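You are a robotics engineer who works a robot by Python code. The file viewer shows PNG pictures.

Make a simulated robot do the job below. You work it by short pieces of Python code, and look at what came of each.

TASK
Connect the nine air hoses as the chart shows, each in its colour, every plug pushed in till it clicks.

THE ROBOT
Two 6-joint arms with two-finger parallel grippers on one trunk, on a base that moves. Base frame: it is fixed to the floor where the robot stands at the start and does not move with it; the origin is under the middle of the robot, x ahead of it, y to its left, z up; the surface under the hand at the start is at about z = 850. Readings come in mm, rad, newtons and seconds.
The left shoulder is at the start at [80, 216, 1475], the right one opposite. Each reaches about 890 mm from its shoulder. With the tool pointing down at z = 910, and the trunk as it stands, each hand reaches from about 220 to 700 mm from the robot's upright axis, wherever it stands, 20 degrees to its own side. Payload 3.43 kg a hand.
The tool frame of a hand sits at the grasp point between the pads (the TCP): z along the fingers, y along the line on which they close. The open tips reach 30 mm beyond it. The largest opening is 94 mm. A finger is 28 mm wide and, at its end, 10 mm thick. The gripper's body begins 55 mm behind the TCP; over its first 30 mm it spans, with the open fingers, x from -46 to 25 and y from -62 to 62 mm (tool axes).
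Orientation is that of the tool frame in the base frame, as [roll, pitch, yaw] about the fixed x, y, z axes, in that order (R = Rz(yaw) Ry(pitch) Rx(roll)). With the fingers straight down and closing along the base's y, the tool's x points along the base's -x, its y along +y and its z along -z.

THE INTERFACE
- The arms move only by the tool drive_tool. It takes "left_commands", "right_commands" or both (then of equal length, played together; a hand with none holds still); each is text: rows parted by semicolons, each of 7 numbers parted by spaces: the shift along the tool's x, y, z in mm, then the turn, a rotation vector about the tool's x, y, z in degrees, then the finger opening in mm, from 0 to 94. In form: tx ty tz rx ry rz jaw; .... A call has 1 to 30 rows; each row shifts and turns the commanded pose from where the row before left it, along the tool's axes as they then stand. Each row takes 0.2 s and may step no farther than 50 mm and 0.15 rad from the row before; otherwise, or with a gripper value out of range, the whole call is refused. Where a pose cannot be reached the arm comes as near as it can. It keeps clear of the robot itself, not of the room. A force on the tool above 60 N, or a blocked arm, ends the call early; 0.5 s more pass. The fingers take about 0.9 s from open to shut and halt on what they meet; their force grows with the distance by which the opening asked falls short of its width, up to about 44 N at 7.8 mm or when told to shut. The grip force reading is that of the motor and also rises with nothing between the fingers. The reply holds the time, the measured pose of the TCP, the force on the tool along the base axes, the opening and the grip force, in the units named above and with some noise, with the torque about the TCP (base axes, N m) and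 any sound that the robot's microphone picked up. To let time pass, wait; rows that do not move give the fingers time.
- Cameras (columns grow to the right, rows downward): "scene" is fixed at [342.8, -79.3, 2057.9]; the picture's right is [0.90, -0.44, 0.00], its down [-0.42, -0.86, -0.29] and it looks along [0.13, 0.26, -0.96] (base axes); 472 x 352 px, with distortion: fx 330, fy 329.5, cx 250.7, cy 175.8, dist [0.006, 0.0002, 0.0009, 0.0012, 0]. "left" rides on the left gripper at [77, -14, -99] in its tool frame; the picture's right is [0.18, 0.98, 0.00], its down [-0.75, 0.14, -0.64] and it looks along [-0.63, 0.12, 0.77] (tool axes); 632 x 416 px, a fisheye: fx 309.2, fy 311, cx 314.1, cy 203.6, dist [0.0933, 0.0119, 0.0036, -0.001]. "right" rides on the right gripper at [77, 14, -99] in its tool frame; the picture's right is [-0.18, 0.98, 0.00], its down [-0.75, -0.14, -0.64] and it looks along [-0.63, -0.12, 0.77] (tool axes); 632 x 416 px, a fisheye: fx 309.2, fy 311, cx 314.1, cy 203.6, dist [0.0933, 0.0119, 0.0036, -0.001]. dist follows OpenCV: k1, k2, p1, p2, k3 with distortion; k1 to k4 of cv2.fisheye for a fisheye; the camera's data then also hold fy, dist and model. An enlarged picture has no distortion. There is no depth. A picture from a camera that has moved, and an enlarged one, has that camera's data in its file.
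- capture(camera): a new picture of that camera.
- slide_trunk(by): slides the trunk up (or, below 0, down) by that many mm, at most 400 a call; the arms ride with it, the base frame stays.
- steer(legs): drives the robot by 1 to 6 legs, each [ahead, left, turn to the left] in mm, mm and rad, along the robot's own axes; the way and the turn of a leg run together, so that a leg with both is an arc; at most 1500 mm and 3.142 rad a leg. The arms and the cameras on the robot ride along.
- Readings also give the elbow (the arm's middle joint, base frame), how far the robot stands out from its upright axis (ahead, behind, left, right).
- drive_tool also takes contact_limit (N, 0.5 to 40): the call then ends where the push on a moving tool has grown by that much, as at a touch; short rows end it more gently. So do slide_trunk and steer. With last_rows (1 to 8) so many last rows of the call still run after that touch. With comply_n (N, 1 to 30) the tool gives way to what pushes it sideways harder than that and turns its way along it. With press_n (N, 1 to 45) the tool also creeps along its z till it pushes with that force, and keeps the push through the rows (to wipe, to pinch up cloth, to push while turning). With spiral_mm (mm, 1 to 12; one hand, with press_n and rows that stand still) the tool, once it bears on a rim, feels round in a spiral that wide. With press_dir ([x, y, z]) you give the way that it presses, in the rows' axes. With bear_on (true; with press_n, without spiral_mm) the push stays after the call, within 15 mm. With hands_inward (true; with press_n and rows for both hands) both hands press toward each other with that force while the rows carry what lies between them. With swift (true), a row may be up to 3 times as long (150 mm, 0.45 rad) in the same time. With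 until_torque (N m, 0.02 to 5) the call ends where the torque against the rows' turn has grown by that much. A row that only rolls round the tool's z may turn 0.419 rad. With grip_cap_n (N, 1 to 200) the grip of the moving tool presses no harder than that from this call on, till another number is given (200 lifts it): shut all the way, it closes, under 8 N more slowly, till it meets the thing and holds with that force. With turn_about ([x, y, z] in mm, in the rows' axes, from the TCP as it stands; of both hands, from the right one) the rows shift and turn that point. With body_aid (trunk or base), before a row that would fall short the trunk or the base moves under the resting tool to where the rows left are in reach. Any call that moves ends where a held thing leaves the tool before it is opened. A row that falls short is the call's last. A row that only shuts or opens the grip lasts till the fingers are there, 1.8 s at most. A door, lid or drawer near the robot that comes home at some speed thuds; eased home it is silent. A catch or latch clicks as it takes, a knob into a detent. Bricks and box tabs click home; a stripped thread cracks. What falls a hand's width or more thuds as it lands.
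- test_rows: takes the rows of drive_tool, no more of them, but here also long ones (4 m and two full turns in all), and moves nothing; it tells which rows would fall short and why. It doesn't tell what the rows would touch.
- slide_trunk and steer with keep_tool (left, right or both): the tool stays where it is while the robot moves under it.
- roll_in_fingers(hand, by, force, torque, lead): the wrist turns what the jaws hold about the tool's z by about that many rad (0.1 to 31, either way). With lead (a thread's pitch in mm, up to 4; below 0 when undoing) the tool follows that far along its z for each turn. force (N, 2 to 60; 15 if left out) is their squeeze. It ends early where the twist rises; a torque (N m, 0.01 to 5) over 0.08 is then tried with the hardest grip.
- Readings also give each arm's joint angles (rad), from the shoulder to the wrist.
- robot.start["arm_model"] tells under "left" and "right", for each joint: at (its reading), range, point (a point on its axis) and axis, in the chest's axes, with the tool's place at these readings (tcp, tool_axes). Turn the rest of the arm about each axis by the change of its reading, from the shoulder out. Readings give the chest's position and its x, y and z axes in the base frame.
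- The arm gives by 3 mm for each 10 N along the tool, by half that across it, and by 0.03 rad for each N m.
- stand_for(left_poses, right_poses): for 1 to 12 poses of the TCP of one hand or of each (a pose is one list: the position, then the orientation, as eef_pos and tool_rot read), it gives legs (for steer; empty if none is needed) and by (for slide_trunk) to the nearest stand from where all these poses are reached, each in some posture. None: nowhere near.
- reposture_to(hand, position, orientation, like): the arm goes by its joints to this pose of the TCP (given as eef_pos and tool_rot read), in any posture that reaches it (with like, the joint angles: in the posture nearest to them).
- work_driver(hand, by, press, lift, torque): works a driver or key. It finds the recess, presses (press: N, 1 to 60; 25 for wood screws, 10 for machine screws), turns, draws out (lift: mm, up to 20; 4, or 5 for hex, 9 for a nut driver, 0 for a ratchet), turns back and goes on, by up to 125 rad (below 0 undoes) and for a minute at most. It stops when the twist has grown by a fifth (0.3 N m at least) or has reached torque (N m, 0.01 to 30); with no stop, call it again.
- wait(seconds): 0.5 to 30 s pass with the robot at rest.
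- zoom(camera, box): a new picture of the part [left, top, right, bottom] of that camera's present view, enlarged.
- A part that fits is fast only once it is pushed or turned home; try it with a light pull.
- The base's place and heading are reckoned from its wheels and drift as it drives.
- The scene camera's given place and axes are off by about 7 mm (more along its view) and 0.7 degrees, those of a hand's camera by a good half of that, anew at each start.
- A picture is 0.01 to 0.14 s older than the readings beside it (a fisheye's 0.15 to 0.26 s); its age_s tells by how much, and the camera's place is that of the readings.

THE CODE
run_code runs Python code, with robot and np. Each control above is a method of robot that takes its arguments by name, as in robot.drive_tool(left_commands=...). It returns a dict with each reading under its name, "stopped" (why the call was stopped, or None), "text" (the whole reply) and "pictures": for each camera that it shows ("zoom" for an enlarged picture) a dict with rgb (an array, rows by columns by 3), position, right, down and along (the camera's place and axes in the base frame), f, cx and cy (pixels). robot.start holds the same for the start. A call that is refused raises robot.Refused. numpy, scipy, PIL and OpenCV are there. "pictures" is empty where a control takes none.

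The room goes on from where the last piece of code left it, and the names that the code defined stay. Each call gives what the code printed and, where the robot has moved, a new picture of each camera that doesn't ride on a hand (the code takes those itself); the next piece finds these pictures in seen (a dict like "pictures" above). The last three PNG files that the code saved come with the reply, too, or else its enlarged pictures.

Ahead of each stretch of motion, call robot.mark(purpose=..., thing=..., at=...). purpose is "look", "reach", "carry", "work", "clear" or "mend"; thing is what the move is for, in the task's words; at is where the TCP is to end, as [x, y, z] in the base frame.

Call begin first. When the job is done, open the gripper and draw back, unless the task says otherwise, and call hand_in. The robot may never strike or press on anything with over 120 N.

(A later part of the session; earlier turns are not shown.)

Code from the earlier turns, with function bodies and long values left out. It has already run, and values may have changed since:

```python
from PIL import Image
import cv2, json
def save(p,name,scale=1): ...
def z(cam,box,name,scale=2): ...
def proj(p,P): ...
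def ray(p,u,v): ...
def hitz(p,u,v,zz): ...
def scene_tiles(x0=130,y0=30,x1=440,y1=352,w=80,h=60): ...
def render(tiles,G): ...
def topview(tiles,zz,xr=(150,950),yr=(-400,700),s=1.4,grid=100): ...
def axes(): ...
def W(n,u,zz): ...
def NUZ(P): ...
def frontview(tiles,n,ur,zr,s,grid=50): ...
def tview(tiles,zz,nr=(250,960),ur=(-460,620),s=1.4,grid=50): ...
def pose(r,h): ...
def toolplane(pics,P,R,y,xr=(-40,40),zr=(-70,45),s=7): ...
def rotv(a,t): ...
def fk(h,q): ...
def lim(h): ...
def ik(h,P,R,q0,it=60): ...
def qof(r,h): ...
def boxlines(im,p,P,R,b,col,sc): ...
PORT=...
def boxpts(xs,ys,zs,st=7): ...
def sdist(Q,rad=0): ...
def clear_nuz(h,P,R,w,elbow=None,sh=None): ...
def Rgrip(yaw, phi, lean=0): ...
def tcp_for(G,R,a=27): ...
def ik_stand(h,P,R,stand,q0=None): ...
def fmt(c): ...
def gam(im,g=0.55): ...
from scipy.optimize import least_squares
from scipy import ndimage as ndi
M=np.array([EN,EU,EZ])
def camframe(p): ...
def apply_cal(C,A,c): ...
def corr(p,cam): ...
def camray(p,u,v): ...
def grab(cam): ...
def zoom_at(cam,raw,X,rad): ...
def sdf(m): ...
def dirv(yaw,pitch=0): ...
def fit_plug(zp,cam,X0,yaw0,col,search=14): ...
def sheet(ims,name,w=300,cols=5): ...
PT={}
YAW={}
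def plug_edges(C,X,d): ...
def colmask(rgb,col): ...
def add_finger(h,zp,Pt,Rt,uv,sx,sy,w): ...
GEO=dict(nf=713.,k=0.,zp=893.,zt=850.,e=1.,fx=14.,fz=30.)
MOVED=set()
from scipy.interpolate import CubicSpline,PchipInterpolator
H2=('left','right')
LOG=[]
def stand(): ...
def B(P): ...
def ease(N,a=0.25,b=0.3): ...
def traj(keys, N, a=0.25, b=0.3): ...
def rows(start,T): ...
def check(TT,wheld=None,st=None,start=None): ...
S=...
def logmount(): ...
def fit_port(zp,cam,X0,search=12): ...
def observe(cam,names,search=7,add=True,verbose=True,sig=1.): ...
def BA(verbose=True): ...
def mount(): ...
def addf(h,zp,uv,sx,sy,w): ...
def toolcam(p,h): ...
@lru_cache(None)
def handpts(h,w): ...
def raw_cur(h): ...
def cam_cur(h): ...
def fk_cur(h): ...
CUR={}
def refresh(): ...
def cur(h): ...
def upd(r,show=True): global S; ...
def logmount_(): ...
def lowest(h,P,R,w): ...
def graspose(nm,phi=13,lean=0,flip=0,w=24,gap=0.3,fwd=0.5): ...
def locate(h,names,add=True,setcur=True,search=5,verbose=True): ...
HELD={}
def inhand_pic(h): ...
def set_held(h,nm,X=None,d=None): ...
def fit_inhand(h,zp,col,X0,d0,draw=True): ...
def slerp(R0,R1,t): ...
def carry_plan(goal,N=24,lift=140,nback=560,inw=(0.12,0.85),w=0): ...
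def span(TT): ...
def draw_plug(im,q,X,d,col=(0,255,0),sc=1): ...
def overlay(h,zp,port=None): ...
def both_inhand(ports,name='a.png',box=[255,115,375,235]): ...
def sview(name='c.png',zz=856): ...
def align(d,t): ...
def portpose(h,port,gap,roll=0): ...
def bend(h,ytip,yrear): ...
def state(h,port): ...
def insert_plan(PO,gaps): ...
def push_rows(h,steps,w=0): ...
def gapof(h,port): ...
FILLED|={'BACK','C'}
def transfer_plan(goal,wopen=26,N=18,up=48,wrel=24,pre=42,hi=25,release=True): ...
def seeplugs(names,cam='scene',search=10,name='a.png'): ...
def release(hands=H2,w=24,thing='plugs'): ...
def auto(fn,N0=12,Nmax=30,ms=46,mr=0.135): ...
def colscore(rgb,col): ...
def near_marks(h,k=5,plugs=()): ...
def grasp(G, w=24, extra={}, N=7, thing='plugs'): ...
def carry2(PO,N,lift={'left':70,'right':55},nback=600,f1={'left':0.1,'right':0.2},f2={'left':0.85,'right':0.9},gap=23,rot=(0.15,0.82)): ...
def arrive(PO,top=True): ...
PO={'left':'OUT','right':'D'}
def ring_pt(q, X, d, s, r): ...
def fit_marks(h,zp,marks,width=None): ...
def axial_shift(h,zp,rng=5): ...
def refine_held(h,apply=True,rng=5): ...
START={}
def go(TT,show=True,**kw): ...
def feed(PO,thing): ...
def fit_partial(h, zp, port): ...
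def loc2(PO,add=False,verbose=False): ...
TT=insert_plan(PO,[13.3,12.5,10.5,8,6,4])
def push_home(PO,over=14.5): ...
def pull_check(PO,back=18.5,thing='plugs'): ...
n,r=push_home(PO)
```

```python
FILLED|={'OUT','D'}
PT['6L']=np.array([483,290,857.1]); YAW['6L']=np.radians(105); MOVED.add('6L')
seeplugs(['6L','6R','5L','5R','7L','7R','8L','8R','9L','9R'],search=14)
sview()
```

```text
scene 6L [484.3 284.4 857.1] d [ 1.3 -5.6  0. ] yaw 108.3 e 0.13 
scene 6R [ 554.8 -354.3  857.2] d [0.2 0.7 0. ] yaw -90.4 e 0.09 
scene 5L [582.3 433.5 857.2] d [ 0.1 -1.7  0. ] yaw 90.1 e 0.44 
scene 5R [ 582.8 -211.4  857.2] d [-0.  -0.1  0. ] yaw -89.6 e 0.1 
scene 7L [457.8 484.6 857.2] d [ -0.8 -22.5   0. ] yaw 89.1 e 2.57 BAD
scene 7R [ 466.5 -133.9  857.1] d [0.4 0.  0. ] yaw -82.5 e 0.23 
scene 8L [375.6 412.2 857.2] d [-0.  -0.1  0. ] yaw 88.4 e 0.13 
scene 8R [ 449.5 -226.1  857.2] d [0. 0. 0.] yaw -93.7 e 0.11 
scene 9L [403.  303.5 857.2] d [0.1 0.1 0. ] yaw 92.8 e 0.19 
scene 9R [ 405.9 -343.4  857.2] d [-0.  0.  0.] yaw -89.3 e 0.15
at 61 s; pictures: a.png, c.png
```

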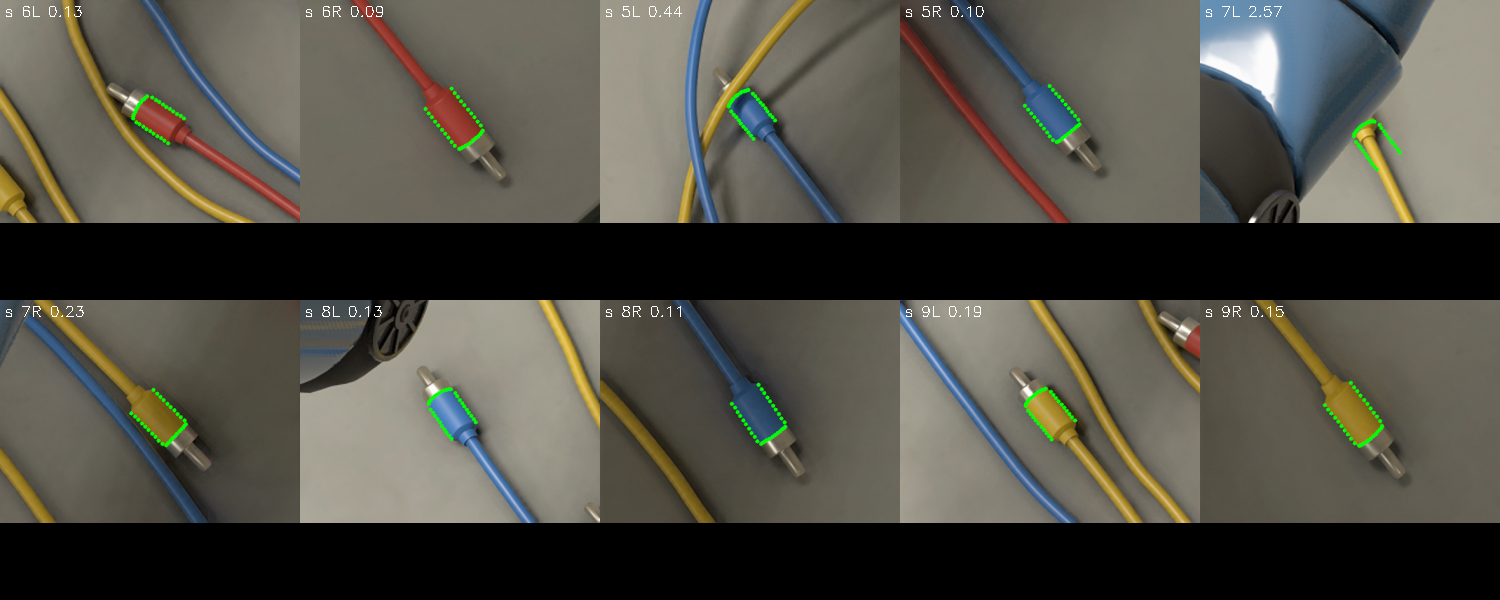

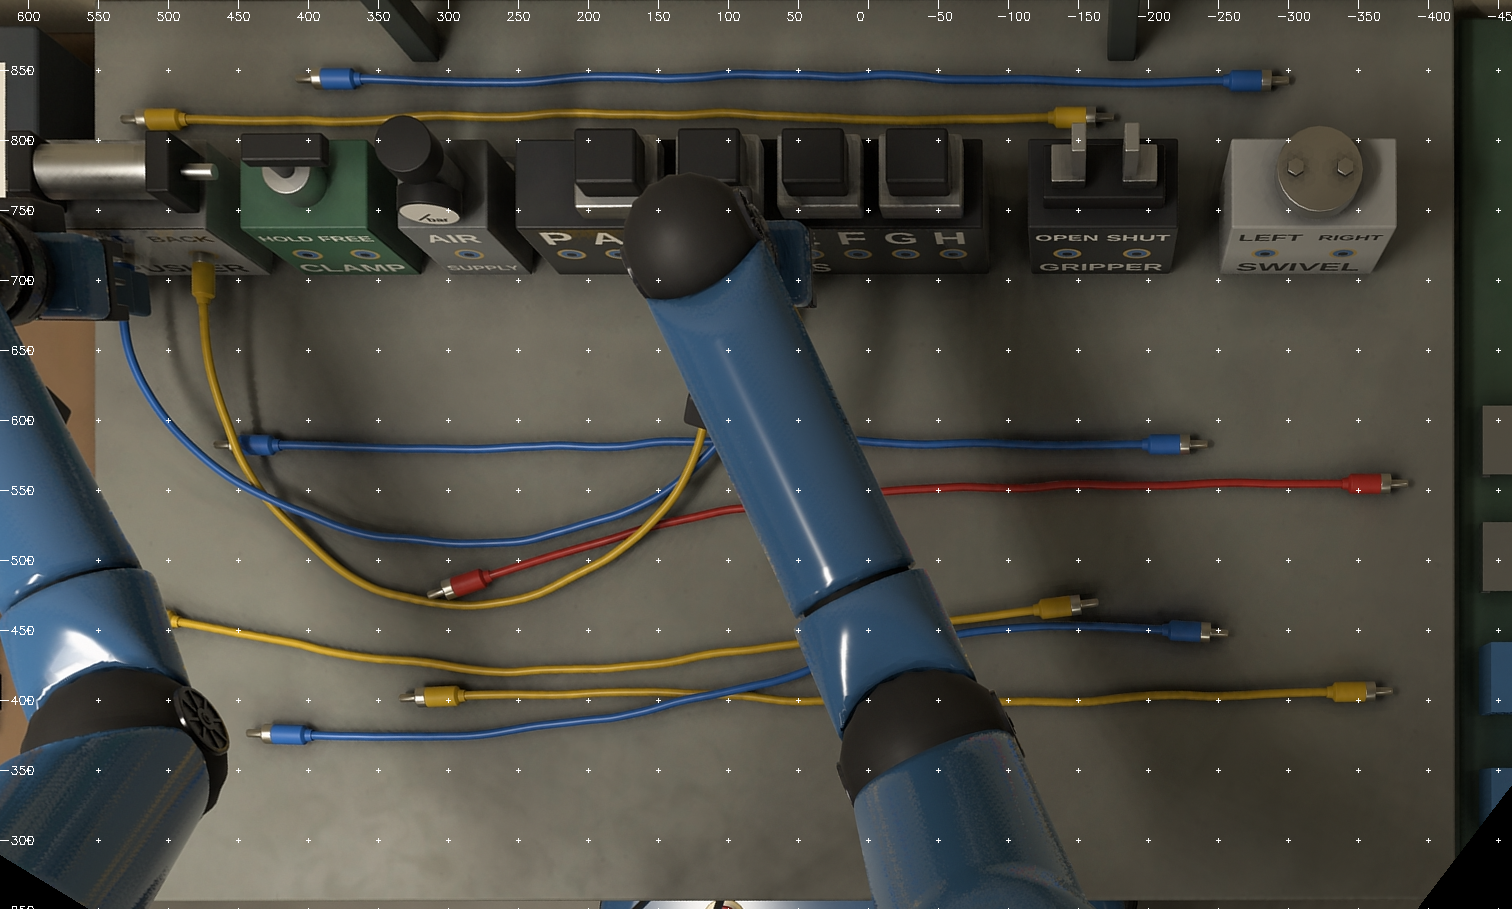

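```python
for r in LOG:
    print(r['clock'],*[f"{h[0]} F{(M@np.array(r[h+'_ft_force'])).round(1)} T{(M@np.array(r[h+'_wrist_torque'])).round(2)} w{r[h+'_gripper_width']}" for h in H2])
T=scene_tiles(300,200,472,352); T=[corr(p,'scene') for p in T]
for p in T:
    for k in('position','right','down','along'): p[k]=M.T@p[k]
Image.fromarray(tview(T,856,(250,950),(-800,-250),1.5)).save('a.png')
```

```text
6.9 l F[-0.2  0.5 -0.3] T[0.01 0.03 0.  ] w29.8 r F[-0.4 -0.4 -0.4] T[-0.04 -0.02  0.02] w29.9
9.6 l F[-0.6  0.3  1. ] T[ 0.    0.07 -0.01] w24.2 r F[-0.7 -0.7 -0.1] T[ 0.01 -0.01 -0.03] w23.9
11.6 l F[-0.2 -0.3  1.1] T[0.   0.02 0.01] w12.7 r F[0.2 0.1 1.3] T[0.02 0.02 0.  ] w12.9
16.7 l F[-0.6  0.7  0.1] T[-0.01 -0.02  0.03] w12.7 r F[-0.4 -0.6  0.8] T[ 0.01 -0.02  0.01] w12.9
18.7 l F[-1.3  0.3 -0.5] T[-0.    0.03  0.  ] w12.7 r F[-2.9 -1.4  0.4] T[-0.05  0.05 -0.04] w12.9
20.2 l F[-11.5   2.1   0.7] T[0.07 0.27 0.06] w12.7 r F[-11.2  -1.8  -0.7] T[-0.05  0.35 -0.04] w12.9
21.9 l F[-19.6   2.2   0.2] T[0.06 0.43 0.12] w12.7 r F[-24.8  -1.8   2.2] T[-0.04  0.5  -0.17] w12.9
23.3 l F[6.6 2.9 0.7] T[ 0.11 -0.13  0.15] w13.1 r F[ 5.1 -2.   0.3] T[-0.06 -0.1  -0.1 ] w12.9
25.3 l F[ 0.5 -0.8  0.5] T[-0.02  0.01  0.06] w23.9 r F[0.  0.1 0. ] T[-0.02  0.   -0.05] w23.9
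30.5 l F[ 0.3 -0.2  0.4] T[-0.02 -0.02  0.  ] w25.8 r F[ 0.2 -0.5  0.9] T[ 0.01 -0.03  0.01] w25.8
33.0 l F[-0.2  0.   0. ] T[-0.04  0.02  0.01] w12.8 r F[-0.3 -0.9  0.6] T[0. 0. 0.] w12.9
37.9 l F[-1.  -0.6 -1.1] T[-0.    0.03  0.01] w12.7 r F[ 0.6 -0.4  0.6] T[-0.02 -0.02 -0.02] w12.9
43.8 l F[-0.  -0.2  2.3] T[ 0.03  0.04 -0.02] w12.7 r F[-0.2  0.9 -0.5] T[-0.01 -0.03  0.03] w12.9
45.7 l F[ 3.1 -1.5 11.7] T[-0.05 -0.12  0.03] w13.7 r F[-0.7 -0.1 -0.8] T[ 0.01 -0.01 -0.02] w12.9
48.3 l F[-0.2  0.1 -0.3] T[ 0.03 -0.03  0.03] w12.4 r F[-0.3  0.4  0.3] T[ 0.   -0.03 -0.03] w12.9
50.1 l F[-1.5 -2.8 13.8] T[-0.11 -0.03  0.02] w12.5 r F[-0.7 -0.4 -1.1] T[-0.01 -0.03 -0.03] w12.9
52.5 l F[-14.7   3.9   7.6] T[0.07 0.34 0.17] w12.9 r F[-0.5  0.8  0.3] T[ 0.01 -0.    0.01] w12.9
54.3 l F[-1.4  0.7 -0.1] T[0.02 0.01 0.02] w12.8 r F[ 0.3 -0.2  0.1] T[ 0.01 -0.01 -0.03] w12.9
56.1 l F[-1.6 -0.2 -1.6] T[-0.04  0.07  0.  ] w12.8 r F[-0.1 -0.3 -0.3] T[ 0.   -0.04 -0.01] w12.9
58.0 l F[ 0.7 -0.7 -2.1] T[0.03 0.08 0.04] w12.8 r F[-2.9 -1.2  0.2] T[-0.07  0.04 -0.11] w12.9
59.7 l F[-19.3   3.4  -1.9] T[0.   0.48 0.12] w12.8 r F[-21.6  -1.8  -0.2] T[-0.05  0.5  -0.16] w12.9
61.0 l F[ 6.1  1.1 -2.6] T[ 0.06 -0.03  0.07] w12.8 r F[ 4.6 -0.4 -0.9] T[-0.03 -0.04 -0.1 ] w12.9
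at 61 s; pictures: a.png
```

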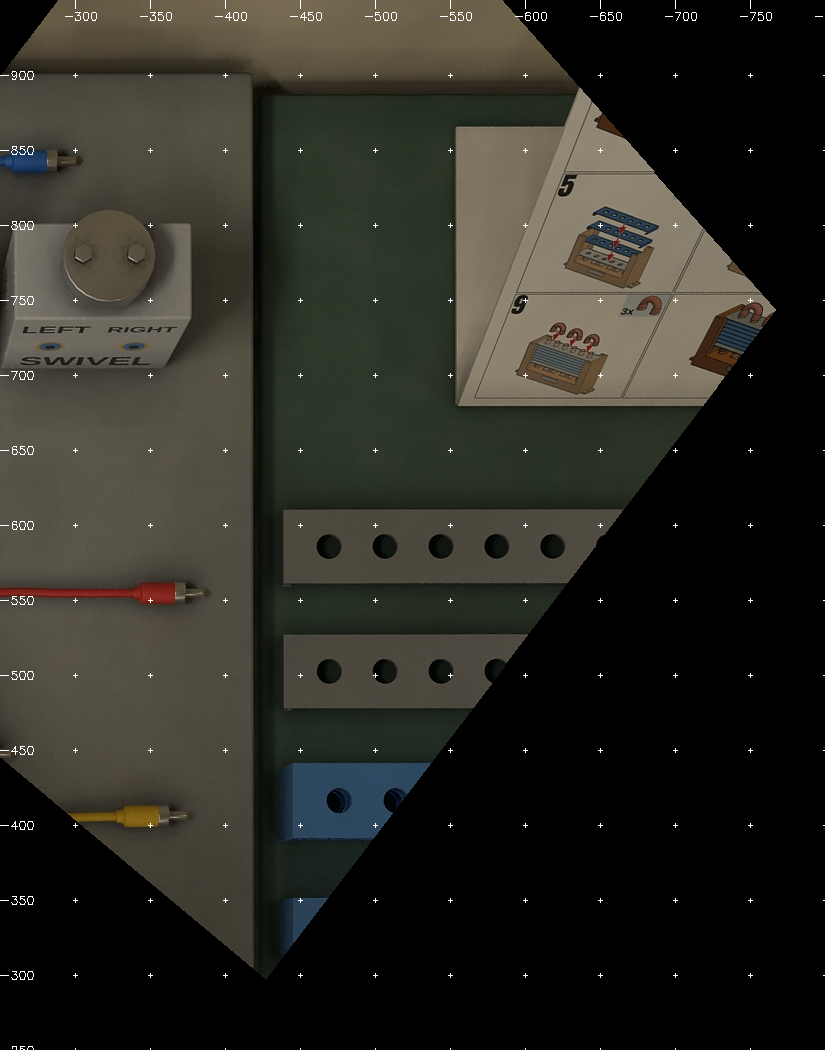

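```python
def release(hands=H2,w=24,thing='plugs',off=-4):
    robot.mark(purpose='clear',thing='let go of the '+thing,at=B(cur(hands[0])[0]))
    r=upd(robot.drive_tool(**{h+'_commands':f'0 0 0 0 0 0 {w}' for h in hands}))
    for h in hands:
        HELD.pop(h,None); P,R=cur(h); START[h]=(P+np.array([off,0,0]),R)
def transfer_plan(goal,wopen=26,N=18,up=48,wrel=24,pre=42,hi=25):
    TT={}
    for h,(P,R) in goal.items():
        Pp=P-(pre[h] if isinstance(pre,dict) else pre)*R[:,2]; P0,R0=cur(h); k1=P0-up*R0[:,2]+np.array([-8,0,0]); mid=(k1+Pp)/2; mid[2]=max(k1[2],Pp[2])+hi*0.4; mid[0]=min(mid[0],640)
        k2=Pp-14*R[:,2]; k2[2]=max(k2[2],min(k1[2],Pp[2]+30))
        TT[h]=traj([(0,P0,R0,wrel),(0.1,None,R0,wrel),(0.14,k1,None,None),(0.5,mid,None,wopen),(0.88,k2,None,None),(0.9,None,R,None),(1,Pp,R,wopen)],N,0.12,0.22)
    return TT
release(thing='blue plugs')
PT['xL']=np.array([543,28,857.1]); YAW['xL']=np.radians(94)
robot.mark(purpose='reach',thing='plugs of the red hose',at=B(graspose('6R')[0]))
TT=auto(lambda N:transfer_plan({'left':graspose('xL',phi=16),'right':graspose('6R')},N=N,pre={'left':56,'right':42}))
assert check(TT)
go(TT)
ob,i2=locate('right',['6R','RIGHT','LEFT','9R'],add=False)
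sheet(i2,'a.png'); sview()
Image.fromarray(np.hstack([grab(h)['rgb'] for h in H2])).save('b.png')
```

```text
t 63.0 stopped: None
  left tcp [672.3 512.2 921. ] F [ 0.5  0.7 -0.6] w 23.8 g 0.0 raw-cam [ 0.4  0.9 -0. ] fk [ 0.5  0.4 -0.3]
  right tcp [682.1  67.4 921.1] F [-0.  -0.1  0.1] w 23.7 g 0.1 raw-cam [-0.6 -0.2  0.2] fk [0.3 1.3 0.2]
  > left_mean force: [1.03, -0.12, -0.65]
  > right_mean force: [0.76, -0.14, -0.31]
rows 24
left clear 15pusher 21pusher 63cyl ikerr 0.0 margins [1.08 1.21 0.74 2.59 0.08 0.61] step 45 0.098 zmin 894.5
right clear 5valves 11valves 56sol2 ikerr 0.0 margins [1.4  1.18 0.72 2.65 0.27 1.87] step 36 0.094 zmin 891.2
hands apart 78
t 68.1 stopped: None
  left tcp [541.7   5.3 936.4] F [ 0.  -0.4  0.5] w 25.6 g 0.0 raw-cam [0.8 0.5 0. ] fk [-0.   0.2  1.1]
  right tcp [ 555.6 -340.5  925. ] F [-0.2  1.3  0.5] w 25.7 g 0.0 raw-cam [ 0.5 -0.2 -0.6] fk [ 0.7  0.8 -1.2]
   err left [-2.9 -0.4 -0.4] [-0.16 -0.52 -0.34]
   err right [ 1.  -0.3  1.4] [0.06 0.23 0.13]
right 6R [ 554.7 -353.9  857.2] d [0.1 1.1 0. ] yaw -90.8 e 0.07 
right RIGHT [ 706.2 -332.7  894.9] d [ 0.   0.2 -0.4] r 7.06 e 1.0 
right 9R [ 405.9 -342.9  857.2] d [-0.1  0.5  0. ] yaw -89.5 e 0.09 
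right vision [ 555.5 -340.8  925.5] minus readings [-0.1 -0.3  0.5]
at 68 s; pictures: scene, a.png, c.png, b.png
```

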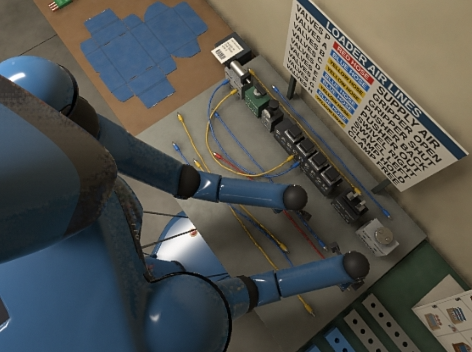

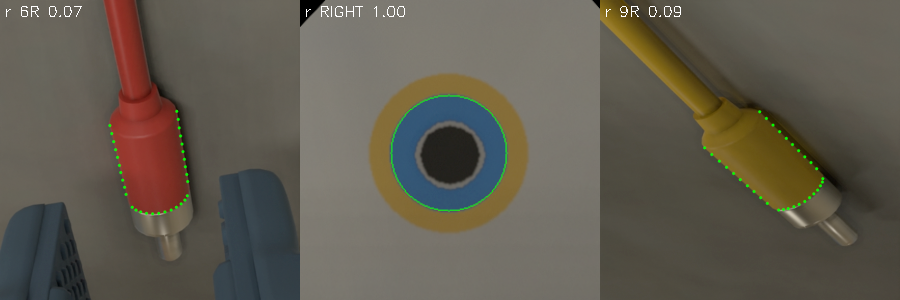

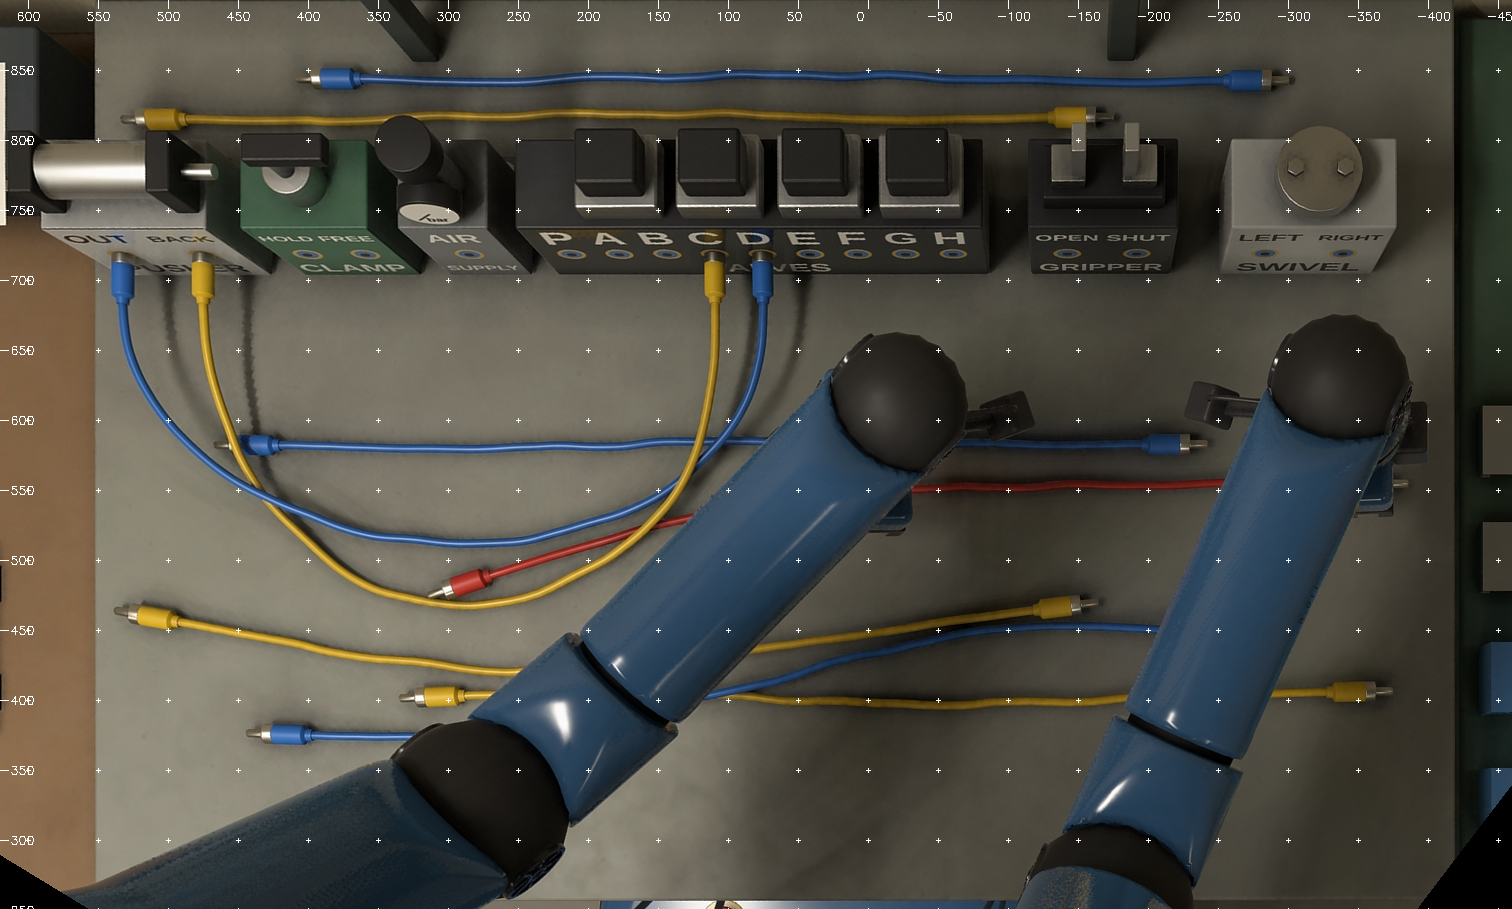

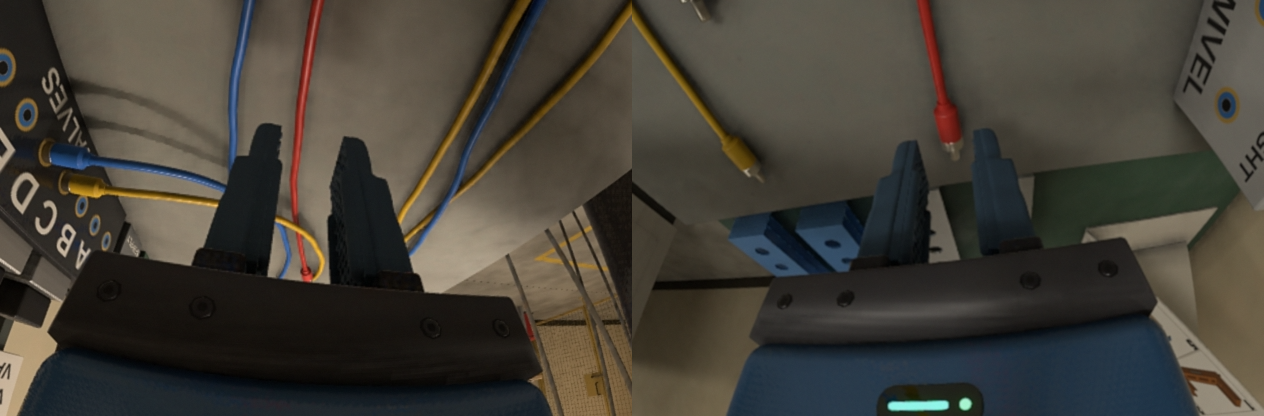

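```python
def grasp(G,w=24,extra={},N=7):
    TT={}
    for h,(nm,kw) in G.items():
        P,R=graspose(nm,w=w,**kw); P0_,R0_=cur(h)
        TT[h]=traj([(0,P0_,R0_,S[h+'_gripper_width']),(0.6,P-16*R[:,2],R,w),(1,P,R,w)],N,0.1,0.45)+[(P,R,w),(P,R,0)]
    assert check(TT)
    go(TT); ims=[]
    for h,(nm,kw) in G.items():
        MOVED.add(nm); mk=near_marks(h,4,extra.get(h,())); ob,_=locate(h,mk,add=False,verbose=False); print(h,[o['name'] for o in ob],cur(h)[0].round(1),'low',round(lowest(h,*cur(h),14),1))
        set_held(h,nm); ims.append(refine_held(h))
    Image.fromarray(np.hstack(ims)).save('a.png')
YAW['6R']=np.radians(-90.7)
grasp({'right':('6R',{'gap':0.2})},extra={'right':['9R']})
assert 12<S['right_gripper_width']<14
P0_,R0_=cur('right'); P1=P0_+np.array([0,-258,50])
TT={'right':traj([(0,P0_,R0_,0),(0.25,P0_+np.array([0,-55,35]),None,None),(1,P1,R0_,0)],12,0.25,0.3)}
assert check(TT)
robot.mark(purpose='work',thing='draw the red hose out from under the loops',at=B(P1))
go(TT)
im=refine_held('right',apply=False); Image.fromarray(im).save('a.png')
sview(); Image.fromarray(np.hstack([grab(h)['rgb'] for h in H2])).save('b.png')
```

```text
right clear 127swivel 104swivel 123disc ikerr 0.0 margins [1.43 1.24 0.96 2.65 0.41 1.85] step 8 0.004 zmin 850.2
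t 70.2 stopped: None
  left tcp [541.7   5.2 936.8] F [0.2 0.6 0. ] w 25.6 g 0.0 raw-cam [0.8 0.4 0. ] fk [0.1 0.2 1.1]
  right tcp [ 555.6 -349.1  882.7] F [0.5 1.  0.6] w 12.7 g 43.7 raw-cam [ 0.5  0.5 -0.7] fk [ 0.9  1.3 -0.2]
  > left_mean force: [0.05, -0.18, -0.28]
  > right_mean force: [0.56, -0.13, 0.64]
   err right [0.9 0.6 0.1] [-0.13  0.01 -0.17]
right ['9R'] [ 555.2 -348.8  882.7] low 850.3
right holds 6R [-0.29  0.   26.29] phi 13.2
right axial shift -0.20 (contrast 0.66)
right clear 133swivel 103swivel 124disc ikerr 0.0 margins [1.   1.26 0.82 2.65 0.46 1.86] step 29 0.0 zmin 855.1
t 73.0 stopped: None
  left tcp [541.6   5.1 936.8] F [-0.4 -0.2 -0.4] w 25.6 g 0.0 raw-cam [0.7 0.4 0. ] fk [-0.2  0.5  0.6]
  right tcp [ 555.5 -607.1  931.8] F [ 0.8 -0.7  0.3] w 12.7 g 44.3 raw-cam [0.3 0.8 0.6] fk [1.1 0.2 0.5]
   err right [ 0.3 -0.3 -0.9] [ 0.1   0.06 -0.08]
right axial shift -0.00 (contrast 0.61)
at 73 s; pictures: scene, a.png, c.png, b.png
```

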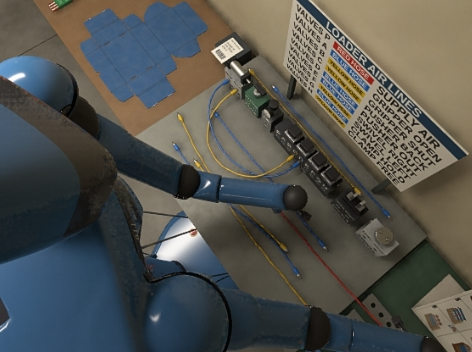

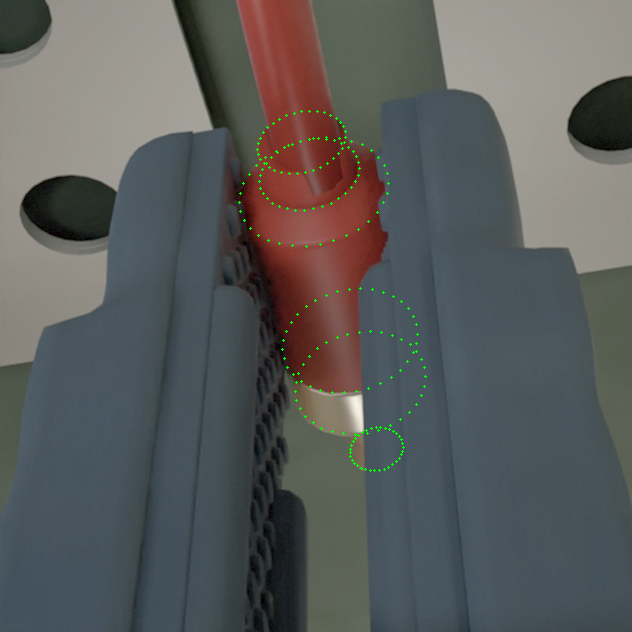

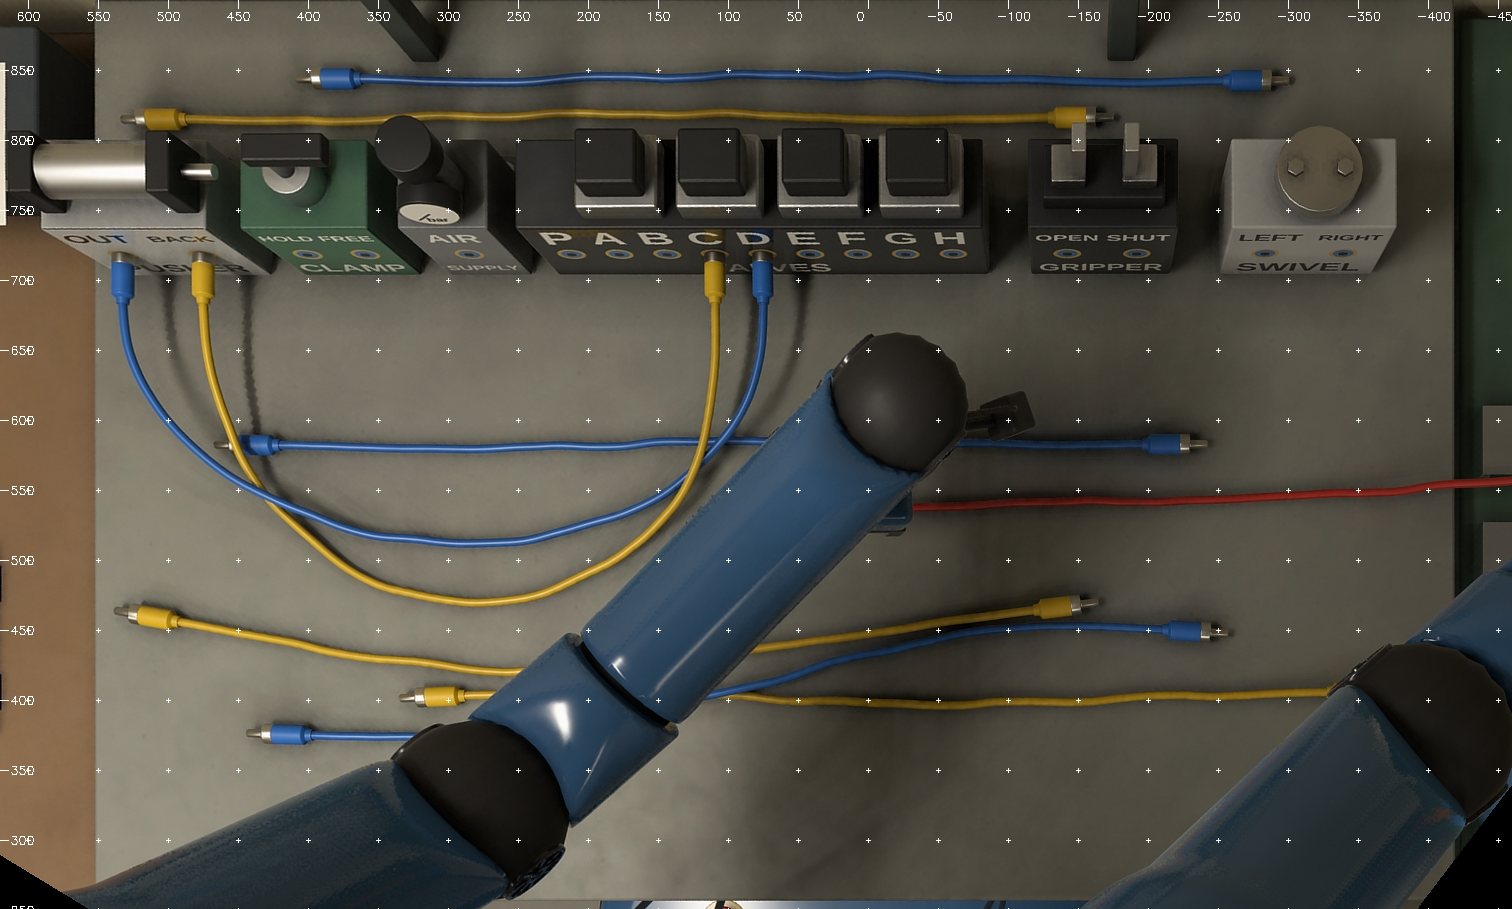

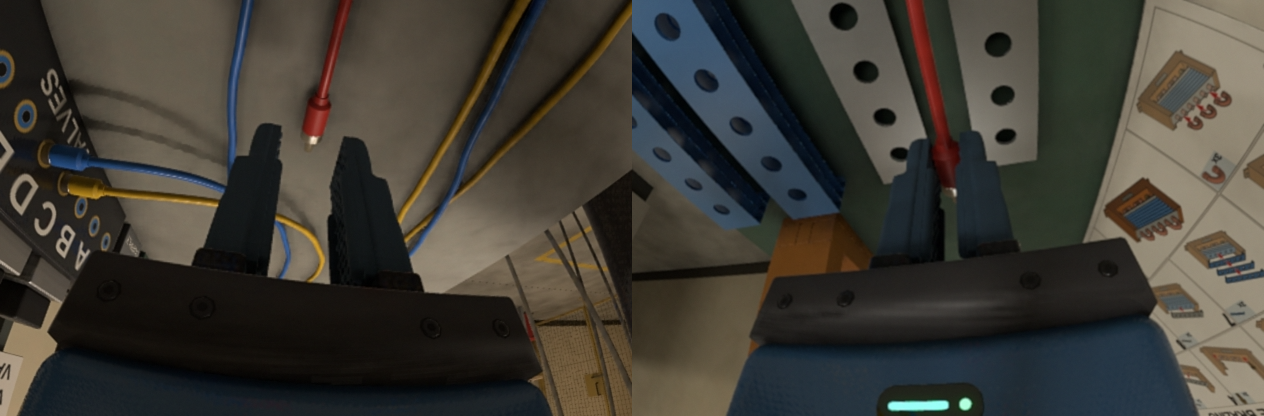

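```python
from scipy.optimize import minimize
LH=615.; NS=26
def rod(A,dA,Bp,dB,lam,x0=None,floor=853.):
    # A,Bp: hose exits; dA,dB: directions in which the hose leaves; lam=(EI/w)^(1/3) in mm
    l=LH/NS; ks=400.
    if x0 is None:
        t=np.linspace(0,1,NS+1)[:,None]; x0=(1-t)**3*A+3*t*(1-t)**2*(A+300*dA)+3*t*t*(1-t)*(Bp+300*dB)+t**3*Bp
    def f(v):
        X=np.vstack([A,v.reshape(-1,3)*l,Bp]); E=np.diff(X,axis=0); n=np.linalg.norm(E,axis=1); Tn=E/n[:,None]
        Ta=np.vstack([dA,Tn,-dB]); D=np.diff(Ta,axis=0); wt=np.ones(NS+1); wt[0]=wt[-1]=2
        e=0.5*(wt*(D*D).sum(1)).sum(); gT=wt[:-1,None]*D[:-1]-wt[1:,None]*D[1:]
        gE=(gT-Tn*(gT*Tn).sum(1)[:,None])/n[:,None]; s=n/l-1; e+=0.5*ks*0.1*(s*s).sum(); gE+=ks*0.1*s[:,None]*Tn/l
        g=gE[:-1]-gE[1:]; zz=X[1:-1,2]; c=l*l/lam**3; pen=np.minimum(zz-floor,0)
        e+=c*zz.sum()+0.5*0.002*(pen*pen).sum(); g[:,2]+=c+0.002*pen
        return e,(g*l).ravel()
    s=minimize(f,(x0[1:-1]/l).ravel(),jac=True,method='L-BFGS-B',options=dict(maxiter=4000,maxfun=8000,ftol=1e-13,gtol=1e-6))
    return np.vstack([A,s.x.reshape(-1,3)*l,Bp])
nn=np.array([-1.,0,0]); im=cv2.resize(grab('left')['rgb'],None,fx=2,fy=2); q=corr(grab('left'),'left')
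for lam,col in((70,(255,0,0)),(100,(0,255,0)),(140,(255,0,255))):
    X=rod(PT['BACK']+34*nn,nn,PT['C']+34*nn,nn,lam); print(lam,X[13].round(),X[:13,2].round())
    for uv in proj(q,X)*2: cv2.circle(im,(int(uv[0]),int(uv[1])),3,col,-1)
Image.fromarray(im).save('b.png')
PT['6L']=np.array([535,25,857.1]); YAW['6L']=np.radians(94)
locate('left',['E','F','A','B'],add=False,verbose=False); ob,ims=observe('left',['6L'],search=12,add=False); sheet(ims,'a.png')
```

```text
70 [468. 278. 852.] [895. 891. 883. 873. 864. 857. 853. 852. 852. 852. 852. 852. 852.]
100 [466. 278. 853.] [895. 893. 887. 880. 873. 866. 860. 856. 854. 853. 852. 853. 853.]
140 [465. 278. 853.] [895. 894. 890. 885. 879. 874. 868. 863. 859. 856. 854. 853. 853.]
left 6L [535.6  29.2 857.1] d [0.6 4.2 0. ] yaw 93.4 e 0.1
at 73 s; pictures: b.png, a.png
```

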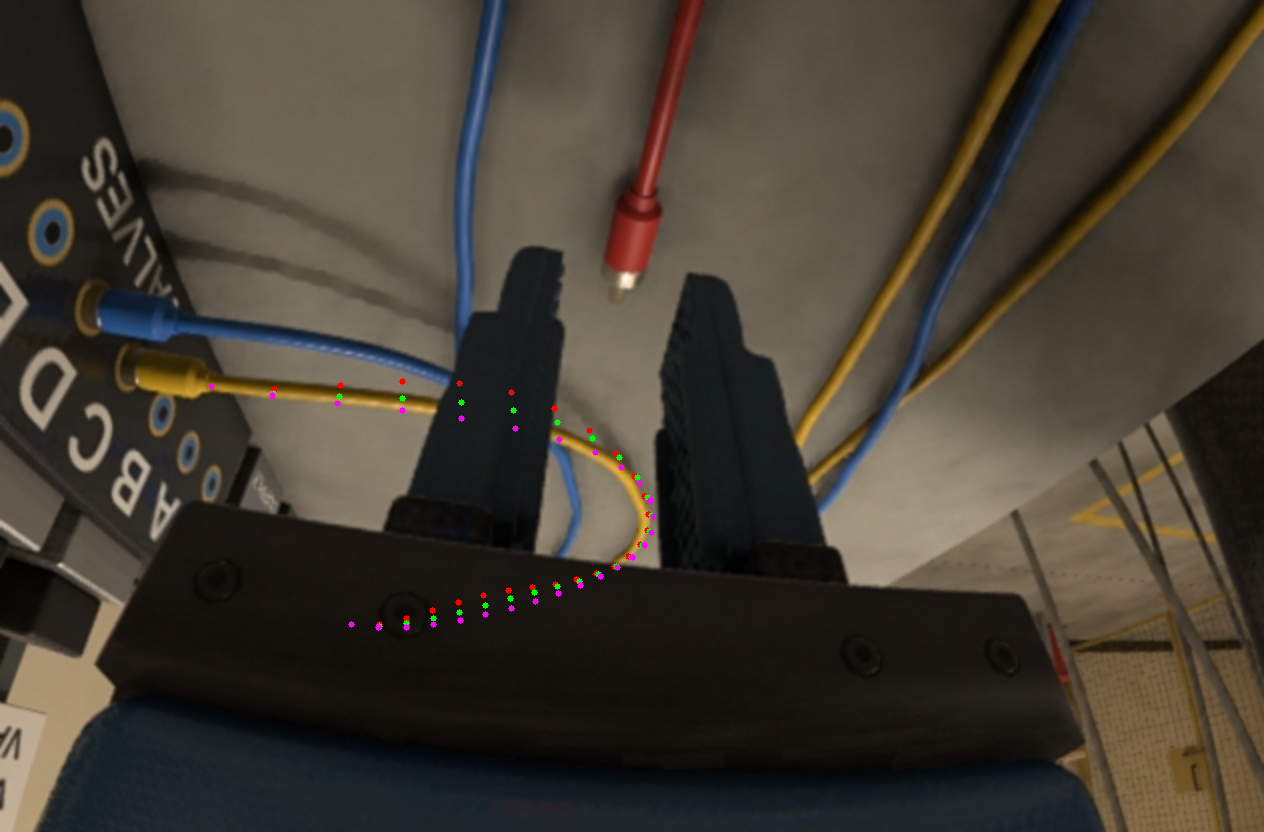

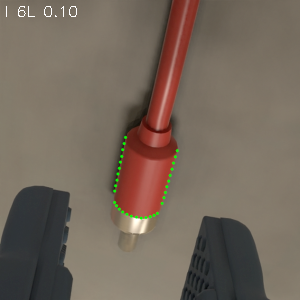

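```python
PT['6L']=ob[0]['X']; YAW['6L']=ob[0]['yaw']
# express the plug in the frame of the located hand
Pc,Rc=cam_cur('left'); Pv,Rv=cur('left'); PT['6L']=PT['6L']+(Pv-Pc)*[1,1,0]; print(Pv-Pc)
robot.mark(purpose='reach',thing='left plug of the red hose',at=B(graspose('6L',phi=15)[0]))
grasp({'left':('6L',{'phi':15,'gap':0.2})},N=8)
LAM=115
def simulate(TT,every=2,verbose=True):
    X=None; out=[]
    for i in range(len(TT['left'])):
        E={}
        for h in H2:
            P,R,_=TT[h][i]; d=R@HELD[h]['d']; E[h]=(P+R@HELD[h]['X']-16*d,-d,R)
        A,Bp=E['left'][0],E['right'][0]
        if X is None:
            t=np.linspace(0,1,NS+1)[:,None]; X=A+t*(Bp-A)+np.sin(np.pi*t)**2*np.array([-8,0,-8])
        else:
            t=np.linspace(0,1,NS+1)[:,None]; X=X+(1-t)*(A-X[0])+t*(Bp-X[-1])
        X=rod(A,E['left'][1],Bp,E['right'][1],LAM,X); l=LH/NS; mom=[]
        for h,t1 in(('left',X[1]-X[0]),('right',X[-2]-X[-1])):
            m=E[h][2].T@np.cross(E[h][1],t1/np.linalg.norm(t1))*2/l*1000; mom.append(f"pitch {m[1]:5.1f} yaw {m[2]:5.1f}")
        out.append(X); j=X[:,0].argmin(); k=X[:,2].argmin()
        if verbose and(i%every==0 or i==len(TT['left'])-1): print(i,'span %.0f'%np.linalg.norm(A-Bp),'far',X[j].round(),'low',X[k].round(),mom)
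    return out
_s=np.linspace(1e-3,np.pi/2,200)
def arc_angle(span): return np.degrees(np.interp(-span,-LH*np.sin(_s)/_s,_s))
def carry3(goal,N,keys,pitch=0,lead=1.0,minrate=(0.05,0.75)):
    # goal: hand -> (P,R); keys: hand -> list of (s, grip point); the plugs turn as the ends close in, so the hose stays a plain bow
    s=ease(N,0.18,0.25); G={}
    for h in H2:
        P0,R0=cur(h); P1,R1=goal[h]; k=[(0,P0+R0@HELD[h]['X'])]+[(a,np.array(b,float)) for a,b in keys[h]]+[(1,P1+R1@HELD[h]['X'])]
        G[h]=PchipInterpolator([a for a,b in k],np.array([b for a,b in k]))(s)
    D=np.linalg.norm(G['left']-G['right'],axis=1); D0=np.linalg.norm(cur('left')[0]+cur('left')[1]@HELD['left']['X']-cur('right')[0]-cur('right')[1]@HELD['right']['X'])
    th=np.zeros(N); prev=0
    for i in range(N):
        t=prev
        for _ in range(5): t=max(lead*arc_angle(D[i]+(LH+32-max(D0,640))-32*np.cos(np.radians(t))),90*np.clip((s[i]-minrate[0])/(minrate[1]-minrate[0]),0,1)); t=min(max(t,prev),prev+7.2,90)
        th[i]=prev=t
    th=ndi.gaussian_filter1d(np.r_[0,th,90,90],0.6)[1:-2]; th[-1]=90
    TT={}
    for h in H2:
        R0=cur(h)[1]; R1=goal[h][1]; T=[]
        for i in range(N):
            R=slerp(R0,R1,th[i]/90); pa=pitch*np.sin(np.pi*np.clip(s[i]/0.92,0,1))**2 if pitch else 0
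            R=R@rotv([0,1,0],np.radians(pa)); T.append((G[h][i]-R@HELD[h]['X'],R,0))
        TT[h]=T
    return TT
```

```text
[-0.34703831  0.82564698  0.65860275]
left clear 142valves 120valves 144sol2 ikerr 0.0 margins [1.08 1.48 1.12 2.67 0.19 0.61] step 12 0.004 zmin 850.2
t 75.5 stopped: None
  left tcp [534.4  23.2 882.9] F [ 0.2  0.2 -0.1] w 12.7 g 44.0 raw-cam [ 0.8 -0.3 -0.8] fk [ 1.8  1.1 -0. ]
  right tcp [ 555.6 -606.9  931.7] F [ 0.2 -1.3 -0.3] w 12.7 g 44.0 raw-cam [0.2 0.9 0.6] fk [ 0.4  0.8 -0. ]
  > left_mean force: [0.25, 0.1, 0.3]
  > right_mean force: [-0.05, 0.04, 0.08]
   err left [-1.2 -0.5  0.1] [-0.3   0.31  0.25]
left ['B', 'A'] [534.7  23.3 883.4] low 850.8
left holds 6L [ 0.27  0.   27.15] phi 14.7
left axial shift -0.70 (contrast 0.77)
at 76 s; pictures: scene, a.png
```

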